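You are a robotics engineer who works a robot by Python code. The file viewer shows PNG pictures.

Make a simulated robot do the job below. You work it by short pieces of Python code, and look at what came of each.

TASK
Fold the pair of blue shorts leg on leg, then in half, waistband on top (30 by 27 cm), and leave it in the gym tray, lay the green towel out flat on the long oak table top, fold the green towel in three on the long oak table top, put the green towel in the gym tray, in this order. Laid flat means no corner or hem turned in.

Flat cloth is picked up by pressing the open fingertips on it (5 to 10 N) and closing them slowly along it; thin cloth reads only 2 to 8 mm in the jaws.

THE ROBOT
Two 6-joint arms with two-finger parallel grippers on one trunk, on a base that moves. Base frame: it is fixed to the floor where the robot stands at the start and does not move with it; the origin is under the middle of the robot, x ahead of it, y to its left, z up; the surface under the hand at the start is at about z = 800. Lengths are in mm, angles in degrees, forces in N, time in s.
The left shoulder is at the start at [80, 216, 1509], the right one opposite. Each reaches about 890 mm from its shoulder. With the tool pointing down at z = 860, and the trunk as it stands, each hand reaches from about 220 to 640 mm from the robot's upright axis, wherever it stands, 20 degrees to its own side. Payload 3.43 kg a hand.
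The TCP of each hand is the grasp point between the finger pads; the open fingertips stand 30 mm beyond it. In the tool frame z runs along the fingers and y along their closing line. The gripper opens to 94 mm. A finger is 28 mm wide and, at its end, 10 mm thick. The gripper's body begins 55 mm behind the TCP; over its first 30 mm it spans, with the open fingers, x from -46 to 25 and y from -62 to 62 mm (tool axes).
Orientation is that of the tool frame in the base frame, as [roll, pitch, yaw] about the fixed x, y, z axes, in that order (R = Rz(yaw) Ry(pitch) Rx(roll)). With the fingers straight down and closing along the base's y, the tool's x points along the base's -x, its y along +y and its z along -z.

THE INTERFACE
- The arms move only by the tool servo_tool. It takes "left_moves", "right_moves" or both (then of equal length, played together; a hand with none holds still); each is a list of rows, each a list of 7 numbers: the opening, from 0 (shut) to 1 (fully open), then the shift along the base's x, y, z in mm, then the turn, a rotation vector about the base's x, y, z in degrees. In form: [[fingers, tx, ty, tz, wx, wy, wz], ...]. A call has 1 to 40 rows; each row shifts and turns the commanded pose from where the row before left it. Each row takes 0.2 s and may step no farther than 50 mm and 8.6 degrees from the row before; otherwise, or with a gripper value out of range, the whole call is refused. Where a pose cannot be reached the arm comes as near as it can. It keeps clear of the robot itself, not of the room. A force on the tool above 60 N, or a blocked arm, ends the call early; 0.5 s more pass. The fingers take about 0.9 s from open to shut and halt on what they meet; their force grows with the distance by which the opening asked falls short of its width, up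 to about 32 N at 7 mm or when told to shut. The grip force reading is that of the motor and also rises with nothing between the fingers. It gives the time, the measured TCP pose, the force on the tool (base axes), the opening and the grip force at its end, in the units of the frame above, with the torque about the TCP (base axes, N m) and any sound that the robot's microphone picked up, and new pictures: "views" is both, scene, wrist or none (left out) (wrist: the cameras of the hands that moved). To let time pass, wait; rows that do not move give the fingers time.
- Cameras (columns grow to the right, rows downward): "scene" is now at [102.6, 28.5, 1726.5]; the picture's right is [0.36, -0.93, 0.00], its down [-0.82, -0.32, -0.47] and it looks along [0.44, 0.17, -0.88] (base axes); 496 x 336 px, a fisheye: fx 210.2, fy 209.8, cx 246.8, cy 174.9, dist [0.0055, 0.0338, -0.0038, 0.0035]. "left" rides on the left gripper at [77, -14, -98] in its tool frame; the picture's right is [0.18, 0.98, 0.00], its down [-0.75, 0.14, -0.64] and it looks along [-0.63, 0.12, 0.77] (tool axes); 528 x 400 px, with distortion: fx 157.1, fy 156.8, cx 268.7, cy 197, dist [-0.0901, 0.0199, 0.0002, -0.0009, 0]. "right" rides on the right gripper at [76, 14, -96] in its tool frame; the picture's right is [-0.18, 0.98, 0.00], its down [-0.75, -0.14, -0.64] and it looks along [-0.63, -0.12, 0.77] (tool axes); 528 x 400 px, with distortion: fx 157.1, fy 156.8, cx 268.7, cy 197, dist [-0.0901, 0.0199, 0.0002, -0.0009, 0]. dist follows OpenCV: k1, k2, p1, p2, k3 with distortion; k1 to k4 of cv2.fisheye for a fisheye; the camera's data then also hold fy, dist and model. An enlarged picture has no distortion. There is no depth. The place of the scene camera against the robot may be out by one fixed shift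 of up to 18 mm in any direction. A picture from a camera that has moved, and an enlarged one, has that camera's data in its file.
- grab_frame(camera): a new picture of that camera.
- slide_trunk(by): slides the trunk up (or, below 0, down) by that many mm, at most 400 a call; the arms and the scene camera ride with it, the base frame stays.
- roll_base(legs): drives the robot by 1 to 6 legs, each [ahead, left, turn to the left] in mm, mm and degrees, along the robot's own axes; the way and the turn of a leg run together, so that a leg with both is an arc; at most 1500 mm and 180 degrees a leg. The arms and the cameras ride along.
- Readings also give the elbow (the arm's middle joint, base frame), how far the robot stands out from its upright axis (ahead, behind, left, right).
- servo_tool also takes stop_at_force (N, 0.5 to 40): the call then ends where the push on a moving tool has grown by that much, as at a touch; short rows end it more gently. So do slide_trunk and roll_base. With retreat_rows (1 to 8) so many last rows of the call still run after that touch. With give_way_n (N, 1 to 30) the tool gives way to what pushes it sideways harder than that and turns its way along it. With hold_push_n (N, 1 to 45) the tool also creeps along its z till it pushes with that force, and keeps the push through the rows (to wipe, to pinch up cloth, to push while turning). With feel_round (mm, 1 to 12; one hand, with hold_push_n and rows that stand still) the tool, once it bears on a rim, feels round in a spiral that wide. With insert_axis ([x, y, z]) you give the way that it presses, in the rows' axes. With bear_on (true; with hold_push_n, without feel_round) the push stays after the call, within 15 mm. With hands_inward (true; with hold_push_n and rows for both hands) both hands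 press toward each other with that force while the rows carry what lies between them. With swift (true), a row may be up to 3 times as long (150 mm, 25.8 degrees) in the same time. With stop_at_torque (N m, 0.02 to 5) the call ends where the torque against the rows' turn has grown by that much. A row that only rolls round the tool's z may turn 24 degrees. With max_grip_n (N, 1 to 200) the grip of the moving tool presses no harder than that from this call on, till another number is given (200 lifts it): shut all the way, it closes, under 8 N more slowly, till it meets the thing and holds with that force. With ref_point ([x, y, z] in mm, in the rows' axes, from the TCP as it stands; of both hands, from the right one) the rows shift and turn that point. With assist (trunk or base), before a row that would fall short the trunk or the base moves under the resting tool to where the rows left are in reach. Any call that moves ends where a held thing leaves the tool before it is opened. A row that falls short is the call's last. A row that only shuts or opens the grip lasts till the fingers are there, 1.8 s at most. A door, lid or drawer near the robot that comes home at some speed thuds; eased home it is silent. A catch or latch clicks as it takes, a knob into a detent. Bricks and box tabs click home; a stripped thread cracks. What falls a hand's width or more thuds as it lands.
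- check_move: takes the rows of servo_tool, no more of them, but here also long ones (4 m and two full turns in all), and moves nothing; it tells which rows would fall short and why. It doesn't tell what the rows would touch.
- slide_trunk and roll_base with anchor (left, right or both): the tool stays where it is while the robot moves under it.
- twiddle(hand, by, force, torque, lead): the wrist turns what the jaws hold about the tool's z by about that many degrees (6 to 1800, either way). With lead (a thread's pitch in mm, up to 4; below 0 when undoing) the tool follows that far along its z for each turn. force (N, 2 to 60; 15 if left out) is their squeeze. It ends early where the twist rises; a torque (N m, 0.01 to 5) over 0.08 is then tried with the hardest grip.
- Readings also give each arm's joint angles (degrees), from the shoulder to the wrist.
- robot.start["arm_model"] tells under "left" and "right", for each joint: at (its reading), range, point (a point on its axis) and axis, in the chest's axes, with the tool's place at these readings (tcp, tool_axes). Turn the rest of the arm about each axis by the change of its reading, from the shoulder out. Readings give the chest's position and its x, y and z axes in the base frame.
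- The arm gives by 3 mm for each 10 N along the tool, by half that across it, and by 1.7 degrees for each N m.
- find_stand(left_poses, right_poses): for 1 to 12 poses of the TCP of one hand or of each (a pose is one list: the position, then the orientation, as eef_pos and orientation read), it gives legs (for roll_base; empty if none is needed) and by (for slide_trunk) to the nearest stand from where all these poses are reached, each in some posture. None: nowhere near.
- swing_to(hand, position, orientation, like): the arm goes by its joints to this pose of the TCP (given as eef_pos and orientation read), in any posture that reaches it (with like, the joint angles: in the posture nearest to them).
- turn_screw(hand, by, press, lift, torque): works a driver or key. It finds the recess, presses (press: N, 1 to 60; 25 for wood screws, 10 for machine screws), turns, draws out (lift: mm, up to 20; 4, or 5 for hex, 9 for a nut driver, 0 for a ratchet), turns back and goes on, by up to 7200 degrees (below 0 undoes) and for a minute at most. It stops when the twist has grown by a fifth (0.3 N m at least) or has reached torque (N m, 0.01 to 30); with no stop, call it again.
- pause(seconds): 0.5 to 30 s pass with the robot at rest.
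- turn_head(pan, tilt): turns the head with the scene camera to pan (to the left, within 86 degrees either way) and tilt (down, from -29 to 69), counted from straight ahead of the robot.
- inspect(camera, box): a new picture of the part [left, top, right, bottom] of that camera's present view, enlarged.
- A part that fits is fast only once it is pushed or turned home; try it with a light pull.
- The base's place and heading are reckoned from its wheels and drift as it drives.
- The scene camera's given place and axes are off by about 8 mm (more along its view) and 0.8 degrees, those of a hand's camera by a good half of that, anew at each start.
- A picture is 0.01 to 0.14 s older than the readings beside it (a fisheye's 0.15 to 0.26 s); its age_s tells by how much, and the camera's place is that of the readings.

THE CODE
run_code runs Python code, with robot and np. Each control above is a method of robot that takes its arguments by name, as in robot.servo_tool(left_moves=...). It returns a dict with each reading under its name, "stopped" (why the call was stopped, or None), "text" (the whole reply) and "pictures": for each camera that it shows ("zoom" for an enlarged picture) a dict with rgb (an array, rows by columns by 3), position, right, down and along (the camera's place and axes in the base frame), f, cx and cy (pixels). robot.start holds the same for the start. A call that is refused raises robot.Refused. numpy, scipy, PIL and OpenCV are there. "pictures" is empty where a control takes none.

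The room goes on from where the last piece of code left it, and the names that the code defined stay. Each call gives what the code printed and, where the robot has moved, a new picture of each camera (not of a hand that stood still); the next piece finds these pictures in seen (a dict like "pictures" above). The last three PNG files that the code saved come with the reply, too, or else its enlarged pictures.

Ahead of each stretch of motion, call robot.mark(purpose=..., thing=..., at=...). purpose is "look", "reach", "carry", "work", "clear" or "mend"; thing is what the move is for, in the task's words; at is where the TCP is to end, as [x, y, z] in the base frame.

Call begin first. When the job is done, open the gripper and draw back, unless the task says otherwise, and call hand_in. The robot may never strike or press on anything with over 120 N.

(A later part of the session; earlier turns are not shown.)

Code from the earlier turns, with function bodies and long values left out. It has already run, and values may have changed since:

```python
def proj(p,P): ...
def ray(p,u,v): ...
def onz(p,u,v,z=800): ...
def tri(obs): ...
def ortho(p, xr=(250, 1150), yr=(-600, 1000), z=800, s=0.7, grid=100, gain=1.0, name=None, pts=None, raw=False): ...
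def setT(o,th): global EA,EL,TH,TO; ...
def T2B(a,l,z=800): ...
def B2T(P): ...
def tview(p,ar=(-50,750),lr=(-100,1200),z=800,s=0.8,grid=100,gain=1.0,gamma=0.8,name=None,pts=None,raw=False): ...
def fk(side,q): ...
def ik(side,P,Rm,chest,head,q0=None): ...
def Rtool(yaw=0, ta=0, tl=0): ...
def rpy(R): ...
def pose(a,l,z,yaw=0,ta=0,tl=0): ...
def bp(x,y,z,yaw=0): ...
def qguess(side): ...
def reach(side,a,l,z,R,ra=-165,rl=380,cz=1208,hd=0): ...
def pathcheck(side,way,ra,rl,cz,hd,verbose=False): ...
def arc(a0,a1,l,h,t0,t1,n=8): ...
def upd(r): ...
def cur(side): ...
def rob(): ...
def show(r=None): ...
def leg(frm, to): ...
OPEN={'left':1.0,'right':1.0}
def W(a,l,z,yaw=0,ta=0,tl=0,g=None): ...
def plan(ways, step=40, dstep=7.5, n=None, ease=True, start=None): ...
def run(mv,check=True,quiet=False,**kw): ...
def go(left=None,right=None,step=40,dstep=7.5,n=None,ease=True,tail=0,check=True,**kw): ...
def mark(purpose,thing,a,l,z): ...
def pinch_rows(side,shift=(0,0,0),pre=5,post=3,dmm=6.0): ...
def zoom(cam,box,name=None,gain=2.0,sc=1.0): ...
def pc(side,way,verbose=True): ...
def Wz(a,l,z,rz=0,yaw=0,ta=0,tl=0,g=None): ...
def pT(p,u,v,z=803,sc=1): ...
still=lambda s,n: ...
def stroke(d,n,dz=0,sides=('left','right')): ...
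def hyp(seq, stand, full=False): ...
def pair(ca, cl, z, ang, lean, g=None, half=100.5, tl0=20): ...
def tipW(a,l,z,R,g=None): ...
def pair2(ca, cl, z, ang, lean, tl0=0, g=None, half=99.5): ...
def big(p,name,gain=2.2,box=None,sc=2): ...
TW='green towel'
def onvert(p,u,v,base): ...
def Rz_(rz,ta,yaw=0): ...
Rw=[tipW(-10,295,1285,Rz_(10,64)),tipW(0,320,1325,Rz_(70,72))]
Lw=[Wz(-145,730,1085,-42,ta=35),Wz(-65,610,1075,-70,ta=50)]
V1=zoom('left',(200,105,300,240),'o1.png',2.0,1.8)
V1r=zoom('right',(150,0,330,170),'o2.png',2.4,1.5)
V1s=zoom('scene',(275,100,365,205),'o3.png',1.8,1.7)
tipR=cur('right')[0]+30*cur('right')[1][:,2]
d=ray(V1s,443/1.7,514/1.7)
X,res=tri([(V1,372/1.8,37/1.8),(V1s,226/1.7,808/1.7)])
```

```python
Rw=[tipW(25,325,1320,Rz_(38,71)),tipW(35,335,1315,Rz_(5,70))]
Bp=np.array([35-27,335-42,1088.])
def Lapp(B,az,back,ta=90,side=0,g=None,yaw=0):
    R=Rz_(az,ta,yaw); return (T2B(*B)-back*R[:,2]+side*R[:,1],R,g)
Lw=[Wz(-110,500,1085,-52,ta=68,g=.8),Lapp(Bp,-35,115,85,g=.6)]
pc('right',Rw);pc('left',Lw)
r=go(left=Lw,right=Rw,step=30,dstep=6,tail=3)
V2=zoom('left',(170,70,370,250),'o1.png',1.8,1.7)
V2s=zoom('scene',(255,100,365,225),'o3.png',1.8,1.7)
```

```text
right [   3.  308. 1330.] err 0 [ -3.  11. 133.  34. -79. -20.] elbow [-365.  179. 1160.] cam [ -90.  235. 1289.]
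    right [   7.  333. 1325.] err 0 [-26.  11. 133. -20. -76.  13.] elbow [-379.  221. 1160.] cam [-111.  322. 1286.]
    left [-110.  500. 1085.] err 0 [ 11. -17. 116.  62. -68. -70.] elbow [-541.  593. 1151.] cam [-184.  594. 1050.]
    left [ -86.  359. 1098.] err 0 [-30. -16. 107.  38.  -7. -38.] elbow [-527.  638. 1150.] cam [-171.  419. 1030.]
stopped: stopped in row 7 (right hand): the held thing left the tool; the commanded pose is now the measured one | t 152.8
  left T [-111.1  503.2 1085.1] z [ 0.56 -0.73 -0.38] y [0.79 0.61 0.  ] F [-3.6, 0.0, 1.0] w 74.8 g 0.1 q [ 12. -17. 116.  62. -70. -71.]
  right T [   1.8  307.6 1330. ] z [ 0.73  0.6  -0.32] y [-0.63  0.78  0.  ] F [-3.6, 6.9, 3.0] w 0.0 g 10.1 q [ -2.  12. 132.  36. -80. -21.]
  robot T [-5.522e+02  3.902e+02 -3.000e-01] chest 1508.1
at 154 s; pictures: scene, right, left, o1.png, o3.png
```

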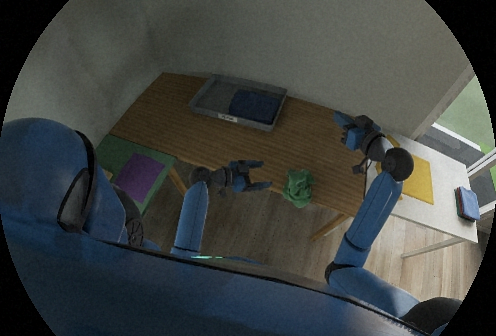

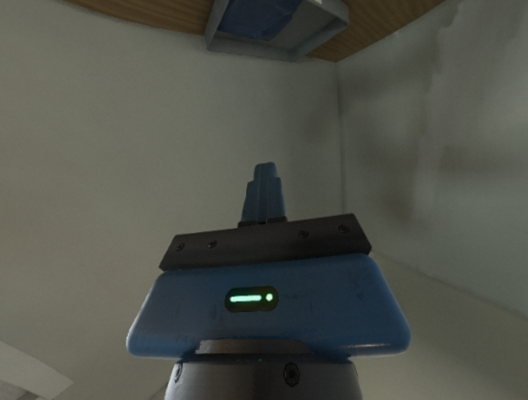

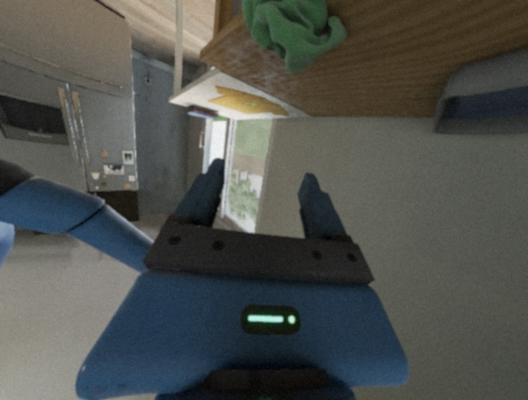

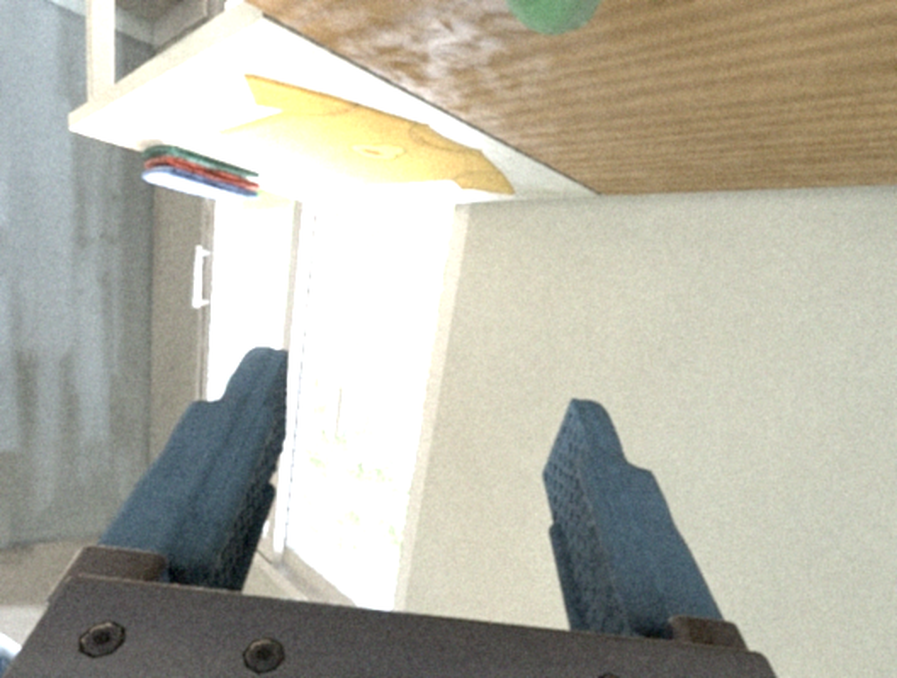

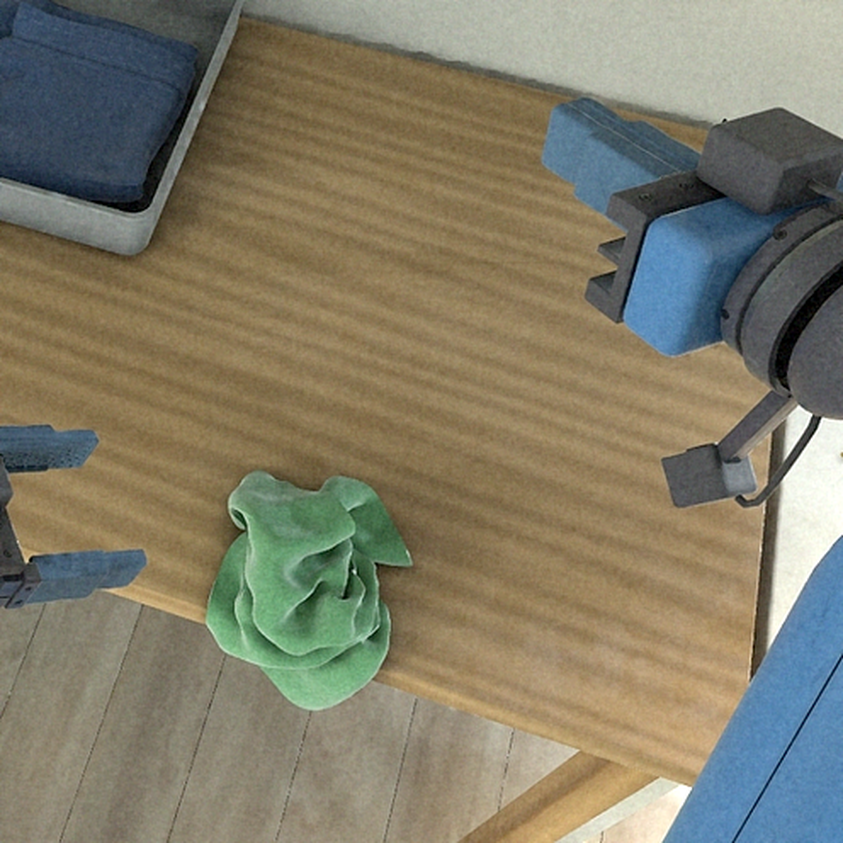

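```python
print(r['text'][:600])
OPEN.update(left=0.8,right=0)
V3s=zoom('scene',(270,160,330,215),'o1.png',1.9,1.8)
V3=zoom('left',(225,0,360,90),'o2.png',2.6,1.8)
tview([V3s],lr=(200,440),ar=(-90,170),s=3,z=806,gain=2,grid=20,name='o3.png')
```

```text
clock: 152.8
left_eef_pos: [402.3, 260.0, 1085.1]
left_orientation: [179.4, 67.4, 112.3]
left_ft_force: [-3.6, 0.0, 1.0]
left_wrist_torque: [0.25, 0.03, 0.26]
left_gripper_width: 74.8
left_grip_force: 0.1
left_joint angles: [11.5, -16.7, 0.0, 115.8, 61.7, -69.7, -70.6]
left_elbow: [10.0, 454.0, 1150.0]
right_eef_pos: [462.3, 42.2, 1330.0]
right_orientation: [179.6, 71.1, -155.9]
right_ft_force: [-3.6, 6.9, 3.0]
right_wrist_torque: [-0.11, -0.08, -0.95]
right_gripper_width: 0.0
right_grip_force: 10.1
right_joint angles: [-2.4, 11.9, 0.0, 132.1, 35.5, -79.6, -21.0]
right_elbow: [75.0, 9.0, 1161.
at 154 s; pictures: o1.png, o2.png, o3.png
```

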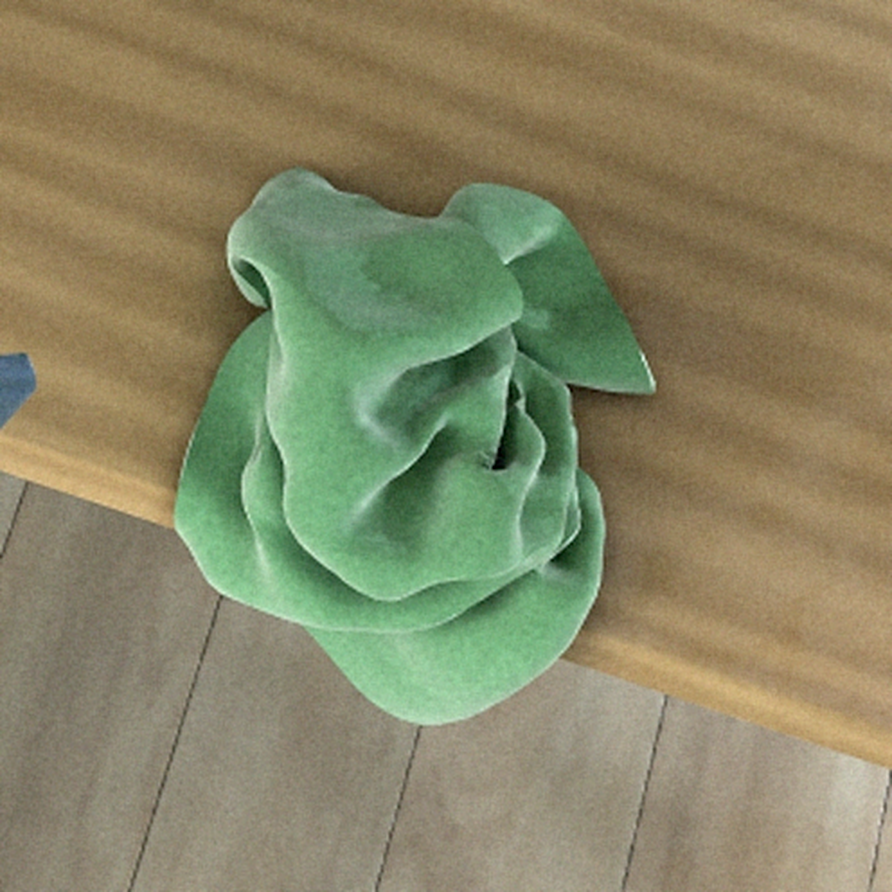

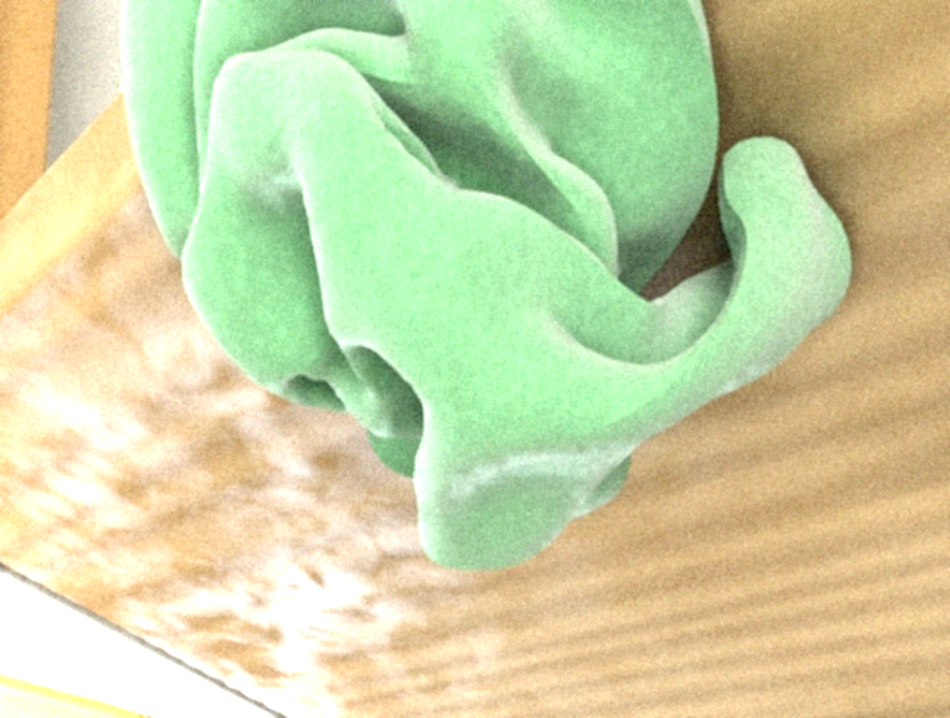

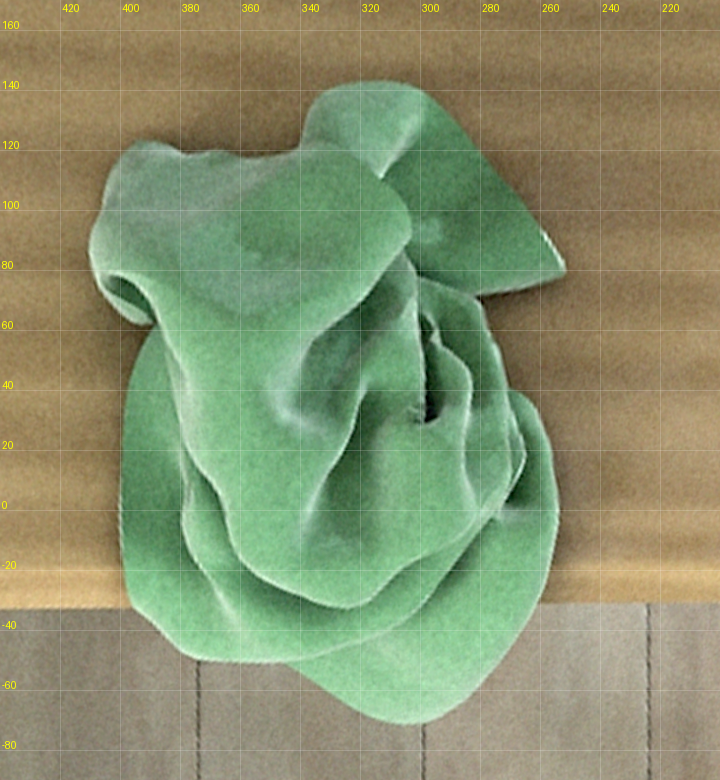

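```python
mark('mend',TW,90,265,835)
Rw=[Wz(40,220,1130,55,ta=52,g=.4),Wz(75,165,935,80,ta=35,g=.7)]
pc('right',Rw)
r=go(right=Rw,step=42,dstep=7)
V4=zoom('right',(140,20,400,220),'o1.png',2.2,1.8)
V4s=zoom('scene',(270,160,330,215),'o2.png',1.9,1.8)
```

```text
right [  40.  220. 1130.] err 0 [ 11.  14.  99.  46. -87. -58.] elbow [-353.  149. 1165.] cam [ -31.  118. 1130.]
    right [ 75. 165. 935.] err 0 [  13.   40.   28.   36.  -74. -105.] elbow [-220.  114. 1254.] cam [ 54.  48. 971.]
stopped: None | t 157.7
  left T [-110.5  503.6 1085. ] z [ 0.56 -0.73 -0.38] y [0.79 0.61 0.  ] F [-2.9, 1.9, -1.1] w 74.8 g 0.0 q [ 12. -17. 116.  62. -70. -71.]
  right T [ 75.8 164.7 934.6] z [ 0.1   0.57 -0.82] y [-0.98  0.17  0.  ] F [-0.3, 3.3, 3.1] w 67.1 g 0.0 q [  13.   42.   25.   37.  -73. -106.]
  robot T [-5.522e+02  3.902e+02 -3.000e-01] chest 1508.1
at 158 s; pictures: scene, right, o1.png, o2.png
```

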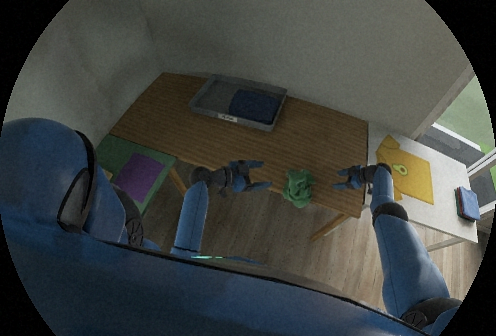

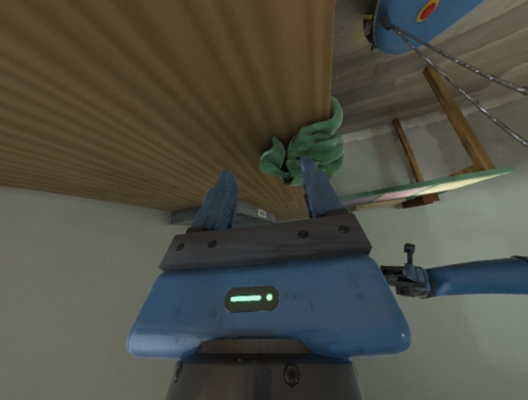

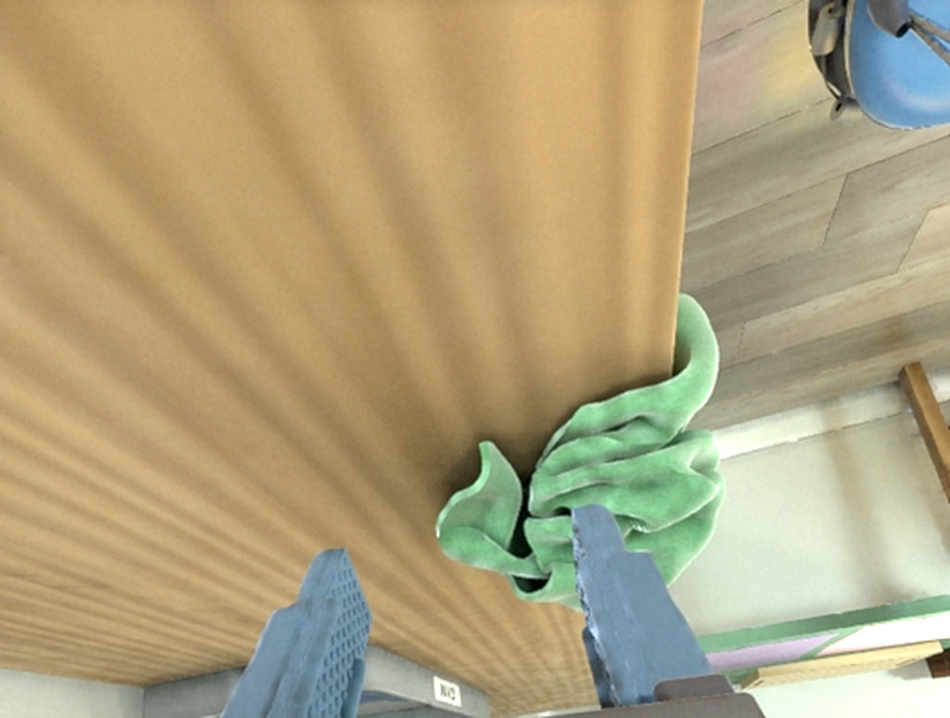

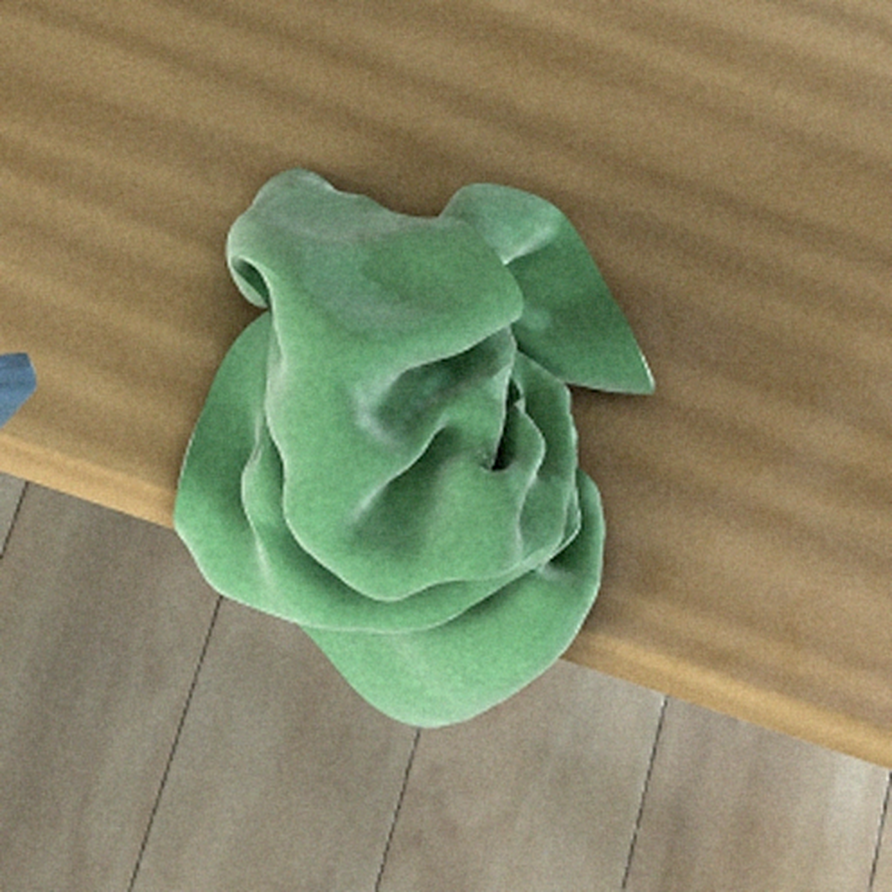

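```python
V5=zoom('right',(250,125,305,185),'o1.png',2.4,1.8)
V5s=zoom('scene',(293,165,320,192),'o2.png',1.9,1.5)
print('edge',pT(V4,690,130,800,1.8),pT(V4s,700,715,800,1.8),pT(V4s,50,462,800,1.8))
X,res=tri([(V4,485/1.8,441/1.8),(V4s,654/1.8,392/1.8)]); print('tip',np.round(B2T(X)),res)
X,res=tri([(V4,437/1.8,530/1.8),(V4s,545/1.8,203/1.8)]); print('top',np.round(B2T(X)),res)
tview([V4],lr=(200,440),ar=(-90,170),s=3,z=804,gain=2.4,grid=20,name='o3.png')
```

```text
edge [ -2.6 173.4 800. ] [-31.5 210.7 800. ] [-21.1 443.9 800. ]
tip [ 80. 254. 815.] [array([ 5. , -5.2]), array([ 1.4, -9.1])]
top [130. 308. 826.] [array([ 1.5, -1.4]), array([ 1.1, -3.2])]
at 158 s; pictures: o1.png, o2.png, o3.png
```

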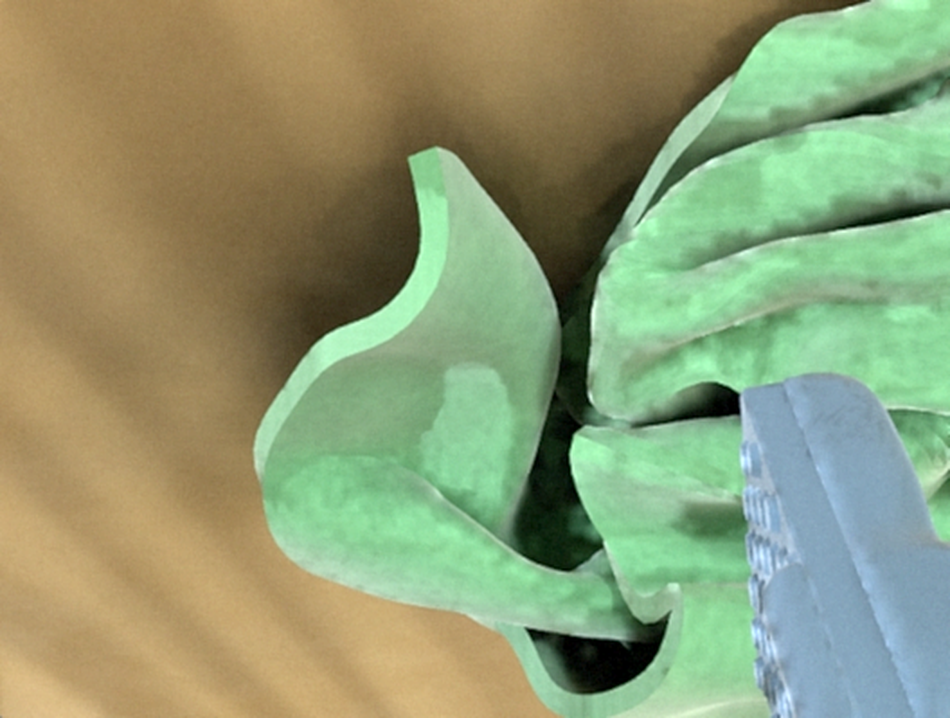

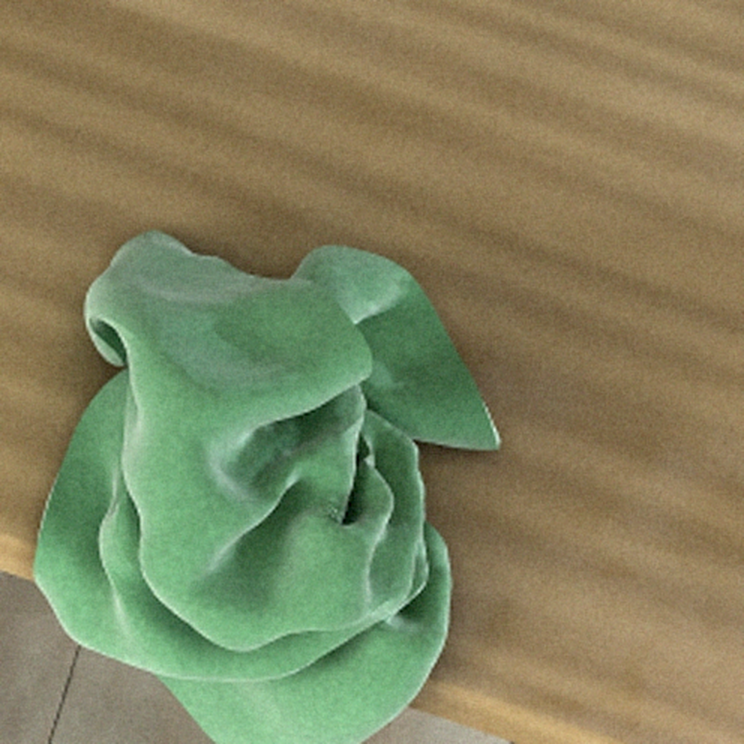

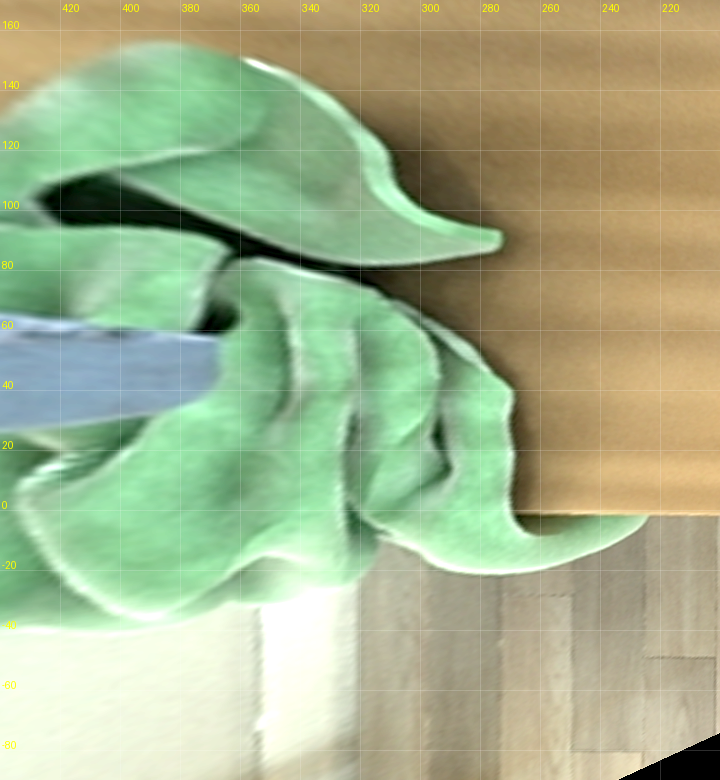

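```python
r=robot.slide_trunk(by=-130,anchor='right'); show(r)
Rg=Rz_(90,42)
hov=tipW(103,245,862,Rg,g=.68)
pc('right',[hov,tipW(103,292,814,Rg)])
r=go(right=[hov],step=25,dstep=6)
V6=zoom('right',(190,70,370,230),'o1.png',2.3,1.8)
```

```text
stopped: None | t 160.2
  left T [-110.3  502.7  955.7] z [ 0.56 -0.73 -0.38] y [0.79 0.61 0.  ] F [-2.5, 3.5, 1.7] w 74.8 g 0.1 q [ 11. -17. 116.  62. -70. -70.]
  right T [ 76.3 165.1 935.3] z [ 0.1   0.56 -0.82] y [-0.98  0.17  0.  ] F [-1.9, 4.5, 3.1] w 67.1 g 0.1 q [ 13.  32.  66.  35. -99. -88.]
  robot T [-5.521e+02  3.902e+02 -3.000e-01] chest 1378.0
    right [103. 225. 884.] err 0 [   8.   45.   30.   42.  -85. -106.] elbow [-193.  132. 1150.] cam [103. 102. 906.]
    right [103. 272. 836.] err 9 [   3.   50.   12.   44.  -70. -112.] elbow [-173.  154. 1174.] cam [103. 149. 858.]
stopped: None | t 161.4
  left T [-110.   502.8  955.2] z [ 0.56 -0.73 -0.38] y [0.79 0.61 0.  ] F [-2.3, 3.3, 1.7] w 74.8 g 0.2 q [ 11. -17. 116.  62. -70. -71.]
  right T [102.6 225.2 883.8] z [-0.    0.67 -0.74] y [-1.   -0.01  0.  ] F [-1.7, 4.0, 3.0] w 64.0 g 0.1 q [   8.   46.   29.   42.  -85. -106.]
  robot T [-5.521e+02  3.902e+02 -3.000e-01] chest 1378.0
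at 161 s; pictures: scene, right, left, o1.png
```

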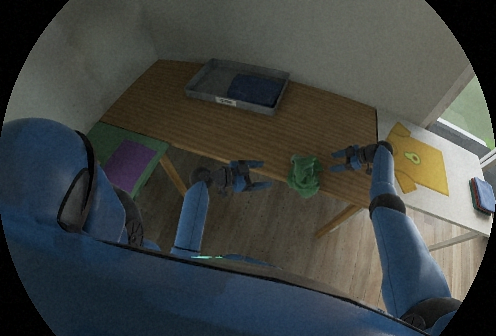

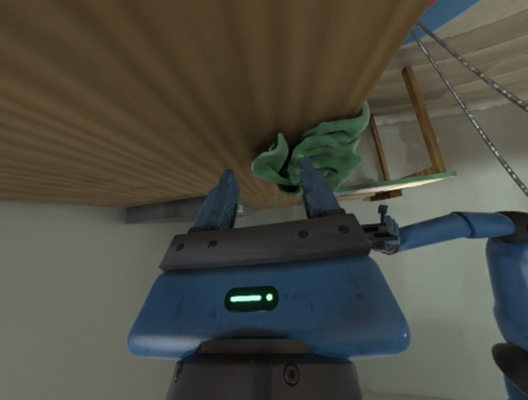

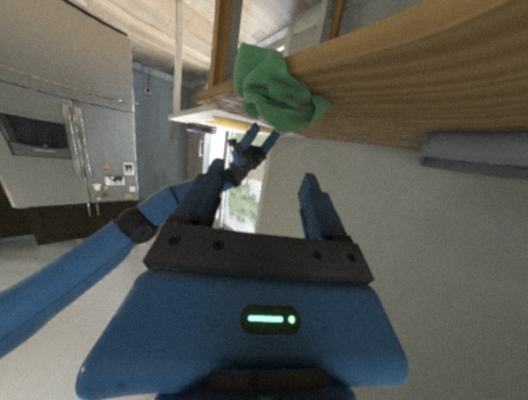

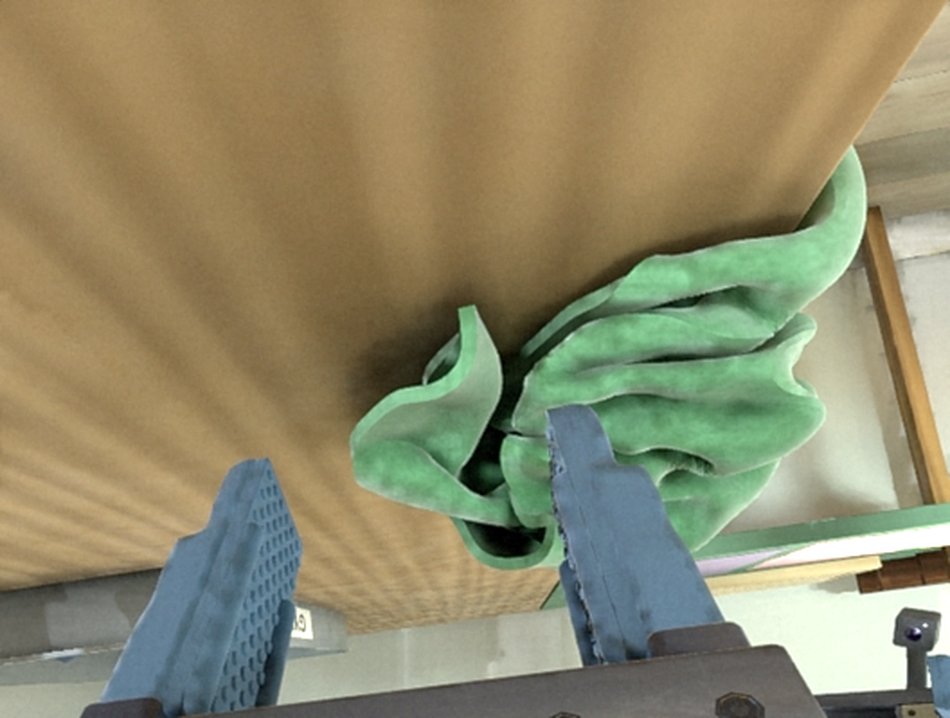

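```python
V7=zoom('right',(240,122,305,190),'o1.png',2.4,1.8)
def epi(pa,ua,pb,ub,sc=1.8):
    X,res=tri([(pa,ua[0]/sc,ua[1]/sc),(pb,ub[0]/sc,ub[1]/sc)]); return np.round(B2T(X),1),[list(x) for x in res]
print('tip',epi(V5,(427,150),V6,(467,307)))
print('hem far',epi(V5,(262,455),V6,(353,442)))
print('hem mid',epi(V5,(325,345),V6,(390,397)))
print('heap flank',epi(V5,(572,450),V6,(503,440)))
print('heap flank2',epi(V5,(680,585),V6,(550,522)))
print('heap low',epi(V5,(775,25),V6,(648,260)))
for z in (804,812,820): print(z,pT(V5,558,330,z,1.8),pT(V6,500,370,z,1.8),pT(V6,425,380,z,1.8))
```

```text
tip (array([ 87.2, 261.6, 813.5]), [[np.float64(-0.4), np.float64(1.3)], [np.float64(0.3), np.float64(-0.7)]])
hem far (array([128.5, 300.4, 829.6]), [[np.float64(-0.1), np.float64(0.1)], [np.float64(0.1), np.float64(-0.1)]])
hem mid (array([112.9, 288.2, 821.8]), [[np.float64(-1.5), np.float64(2.4)], [np.float64(0.8), np.float64(-1.2)]])
heap flank (array([ 81.7, 319. , 831.5]), [[np.float64(1.8), np.float64(-3.6)], [np.float64(-1.0), np.float64(1.6)]])
heap flank2 (array([ 69.3, 317.3, 860.8]), [[np.float64(-1.6), np.float64(2.4)], [np.float64(0.9), np.float64(-1.1)]])
heap low (array([ 39.8, 266.5, 807.2]), [[np.float64(-0.2), np.float64(1.3)], [np.float64(0.3), np.float64(-0.7)]])
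804 [ 83.3 330.4 804. ] [ 78.2 322.9 804. ] [104.5 320.3 804. ]
812 [ 81.4 317.  812. ] [ 79.2 305.5 812. ] [103.4 303.1 812. ]
820 [ 79.4 303.6 820. ] [ 80.1 288.1 820. ] [102.2 286.  820. ]
at 161 s; pictures: o1.png
```

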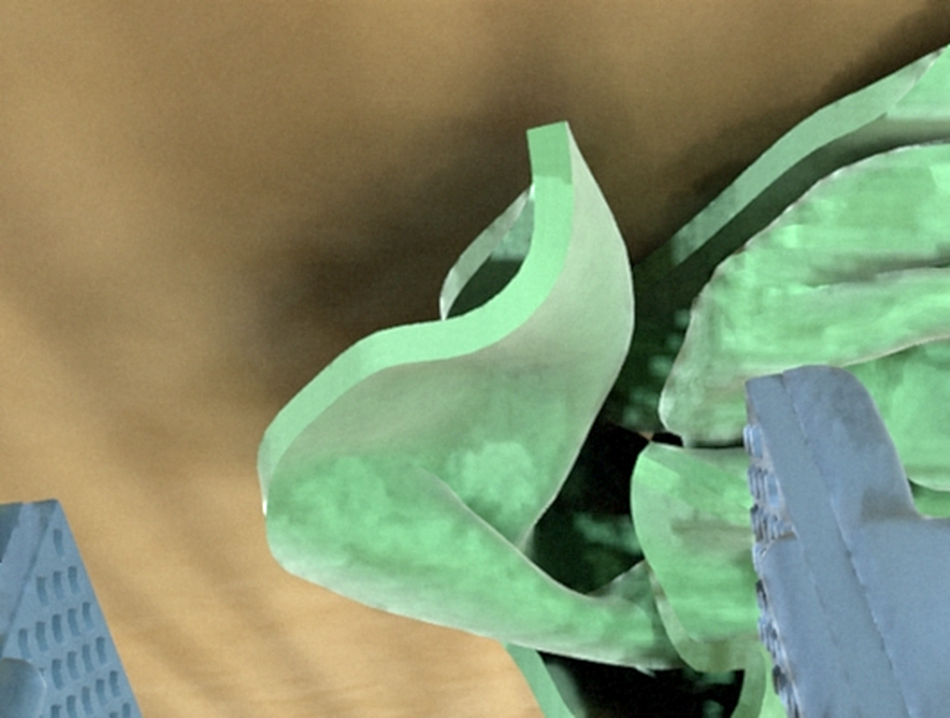

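```python
Rg=Rz_(72,40)
g1=tipW(96,268,842,Rg,g=.58); g2=tipW(102,294,814.5,Rg,g=.58)
pc('right',[g1,g2])
r=go(right=[g1,g2],step=15,dstep=6,stop_at_force=9)
V8=zoom('right',(200,100,350,220),'o1.png',2.6,1.6)
```

```text
right [ 90. 250. 865.] err 0 [  5.  30.  56.  40. -79. -83.] elbow [-264.  154. 1081.] cam [ 52. 134. 891.]
    right [ 96. 276. 837.] err 0 [  2.  32.  47.  41. -72. -85.] elbow [-249.  164. 1091.] cam [ 58. 160. 863.]
stopped: None | t 164.6
  left T [-110.4  503.5  955. ] z [ 0.56 -0.73 -0.38] y [0.79 0.61 0.  ] F [-3.1, 2.2, 1.6] w 74.8 g 0.1 q [ 12. -17. 116.  62. -70. -71.]
  right T [ 95.7 274.7 837.7] z [ 0.2   0.61 -0.76] y [-0.95  0.31 -0.  ] F [-2.6, 3.7, 3.9] w 53.9 g 0.0 q [  2.  32.  46.  41. -72. -86.]
  robot T [-5.522e+02  3.902e+02 -3.000e-01] chest 1378.1
at 165 s; pictures: scene, right, o1.png
```

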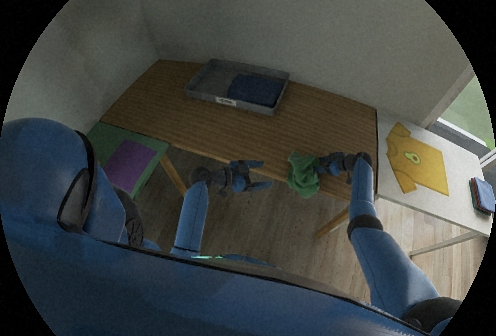

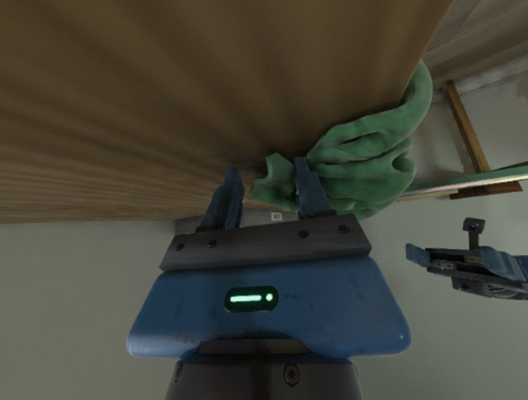

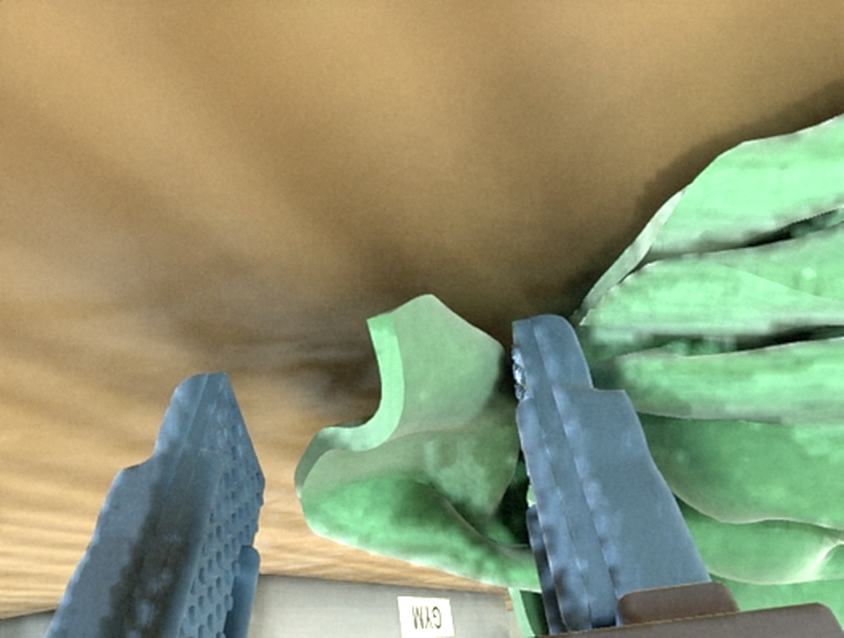

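```python
v=(0.31*EA+0.95*EL)*6
rows=[[.58,float(v[0]),float(v[1]),0,0,0,0],[0,0,0,0,0,0,0],[0,0,0,0,0,0,0],[0,0,0,0,0,0,0]]
r=run(dict(right_moves=rows),check=False,max_grip_n=16)
V8=zoom('right',(200,100,350,220),'o1.png',2.6,1.6)
V8s=zoom('scene',(285,140,355,200),'o2.png',2,1.6)
```

```text
stopped: None | t 168.8
  left T [-110.6  503.6  955.1] z [ 0.56 -0.73 -0.38] y [0.79 0.61 0.  ] F [-3.1, 2.3, 1.6] w 74.8 g 0.0 q [ 12. -17. 116.  62. -70. -71.]
  right T [ 98.1 280.7 837.8] z [ 0.21  0.61 -0.76] y [-0.95  0.31 -0.01] F [-2.1, 4.5, 3.9] w 6.2 g 20.2 q [  2.  33.  46.  41. -71. -85.]
  robot T [-5.522e+02  3.902e+02 -3.000e-01] chest 1378.1
at 169 s; pictures: scene, right, o1.png, o2.png
```

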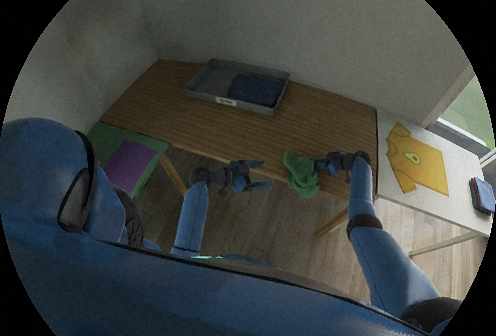

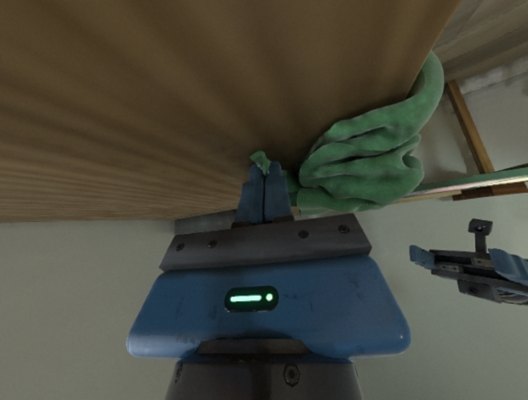

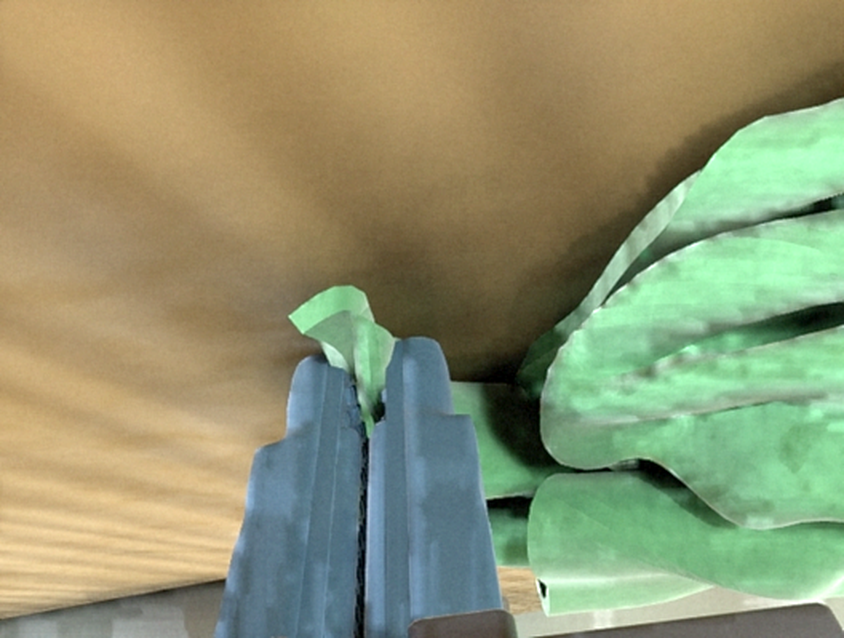

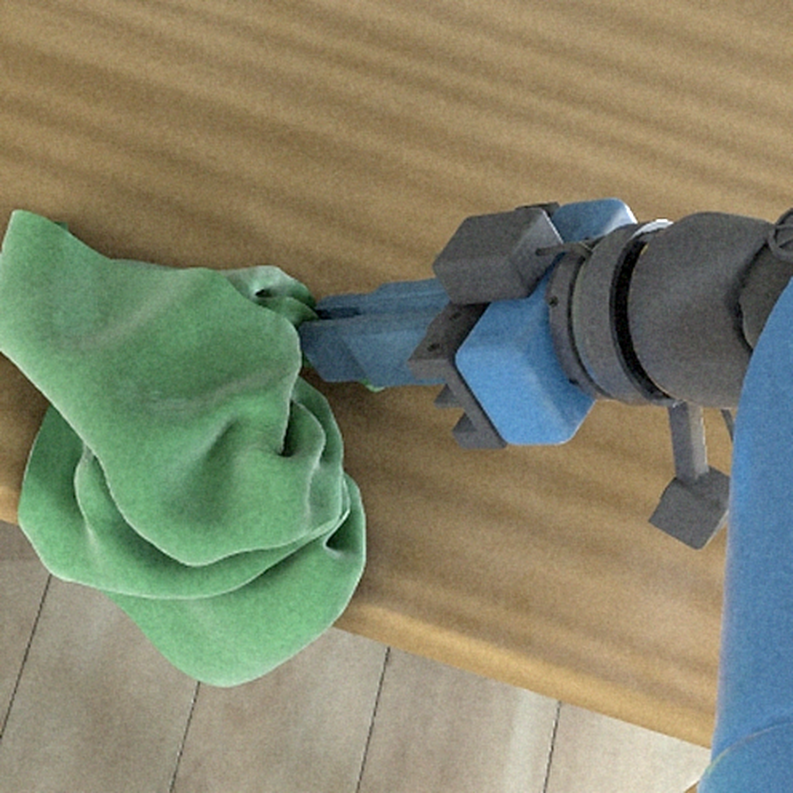

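```python
def Ra(yaw,ta,tl=0): return Rtool(yaw,ta,tl)
mark('mend',TW,100,330,1310)
Rw=[tipW(112,315,900,Ra(75,10,28)),tipW(108,330,1040,Ra(80,22,12)),tipW(100,330,1165,Ra(85,32,0))]
pc('right',Rw)
r=go(right=Rw,step=30,dstep=6)
if not r['stopped']:
    r=robot.slide_trunk(by=130); show(r)
V9=zoom('left',(190,30,390,240),'o1.png',1.9,1.7)
V9s=zoom('scene',(255,90,365,215),'o3.png',1.9,1.7)
```

```text
right [107. 301. 926.] err 0 [ -4.  33.  66.  27. -86. -71.] elbow [-246.  187. 1094.] cam [ 74. 190. 973.]
    right [  97.  324. 1067.] err 0 [ -13.   33.   93.    7. -102.  -65.] elbow [-251.  223. 1094.] cam [  51.  230. 1136.]
    right [  84.  330. 1190.] err 0 [ -19.   40.  105.  -11. -114.  -73.] elbow [-226.  260. 1126.] cam [  26.  253. 1270.]
stopped: None | t 172.2
  left T [-110.4  503.7  955. ] z [ 0.56 -0.73 -0.38] y [0.79 0.61 0.  ] F [-3.1, 2.2, 1.6] w 74.8 g 0.1 q [ 12. -17. 116.  62. -70. -71.]
  right T [  83.3  329.9 1190.2] z [ 0.53 -0.   -0.85] y [-0.85  0.09 -0.52] F [-0.6, 2.0, 0.3] w 6.2 g 16.3 q [ -20.   40.  104.  -11. -114.  -73.]
  robot T [-5.522e+02  3.902e+02 -3.000e-01] chest 1378.0
stopped: None | t 174.5
  left T [-110.5  503.2 1084.6] z [ 0.56 -0.73 -0.38] y [0.79 0.61 0.  ] F [-3.0, 1.7, 0.5] w 74.8 g 0.0 q [ 12. -17. 116.  62. -70. -71.]
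  right T [  83.9  330.  1319.2] z [ 0.53 -0.   -0.85] y [-0.85  0.09 -0.52] F [-0.6, 2.9, 1.2] w 6.2 g 16.6 q [ -20.   40.  104.  -11. -114.  -73.]
  robot T [-5.522e+02  3.902e+02 -3.000e-01] chest 1508.1
at 175 s; pictures: scene, right, left, o1.png, o3.png
```

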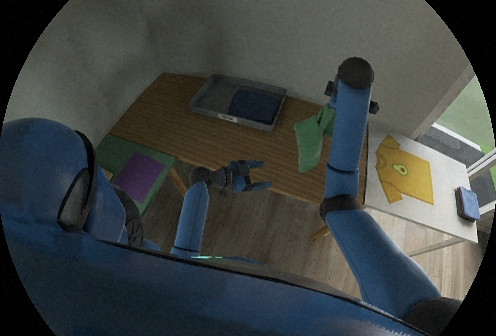

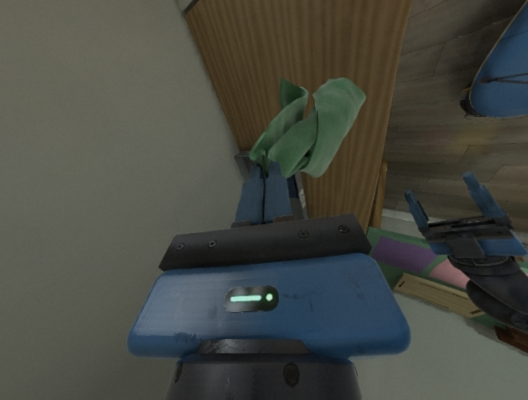

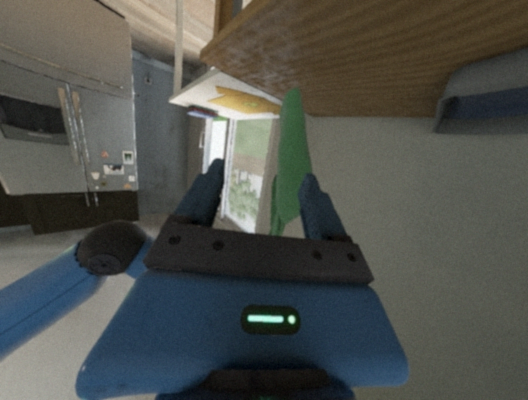

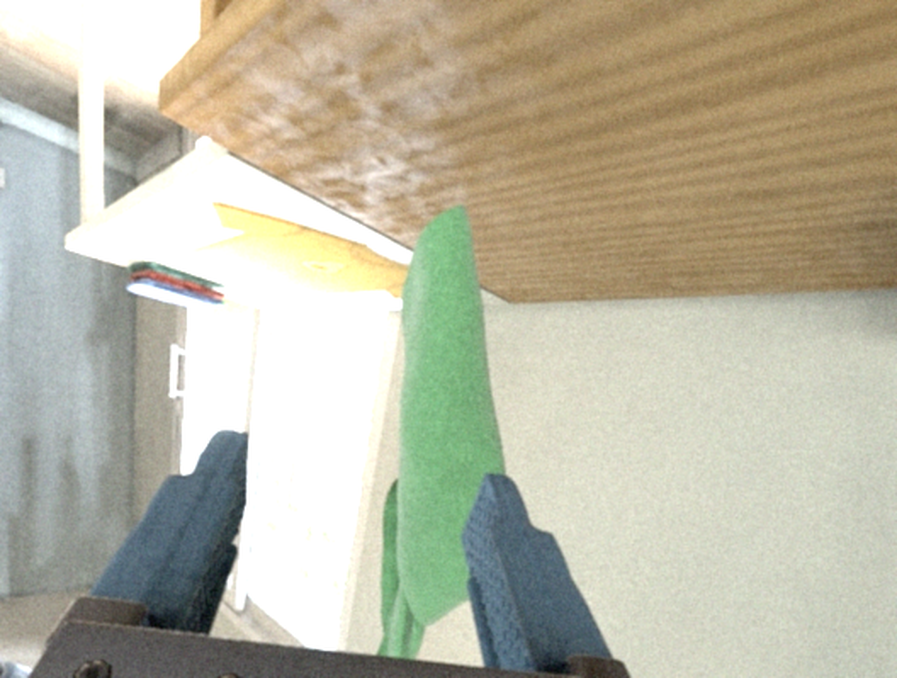

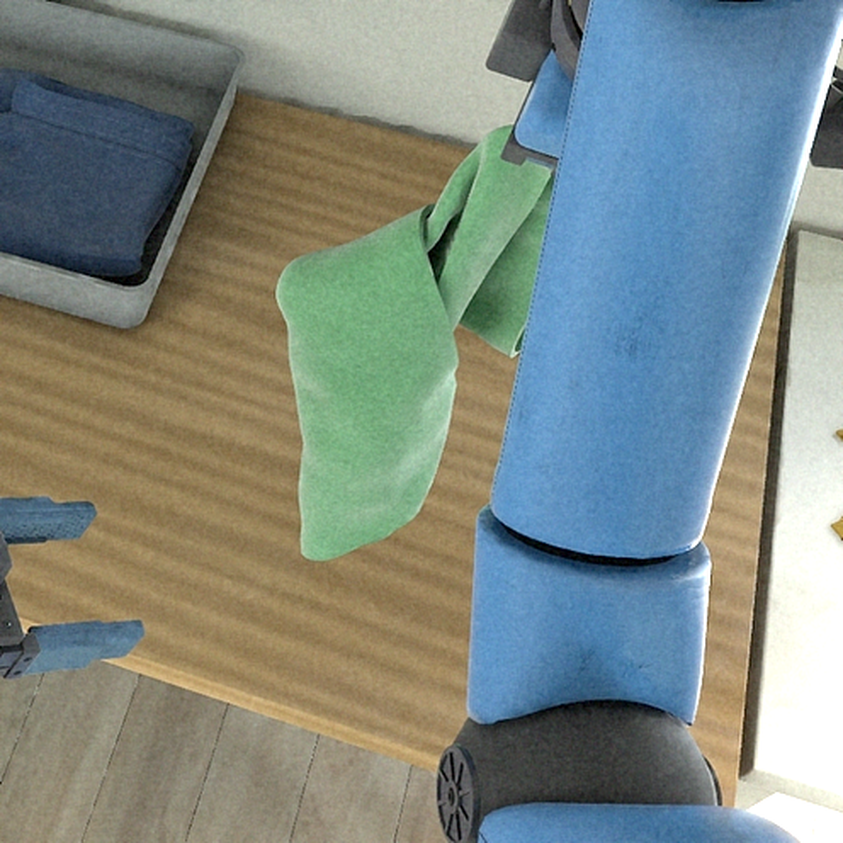

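```python
V10=zoom('right',(235,65,385,190),'o1.png',2.0,1.9)
V10l=zoom('left',(245,80,335,245),'o2.png',2.3,1.8)
V10s=zoom('scene',(285,98,345,178),'o3.png',2.0,1.9)
```

```text
at 178 s; pictures: o1.png, o2.png, o3.png
```

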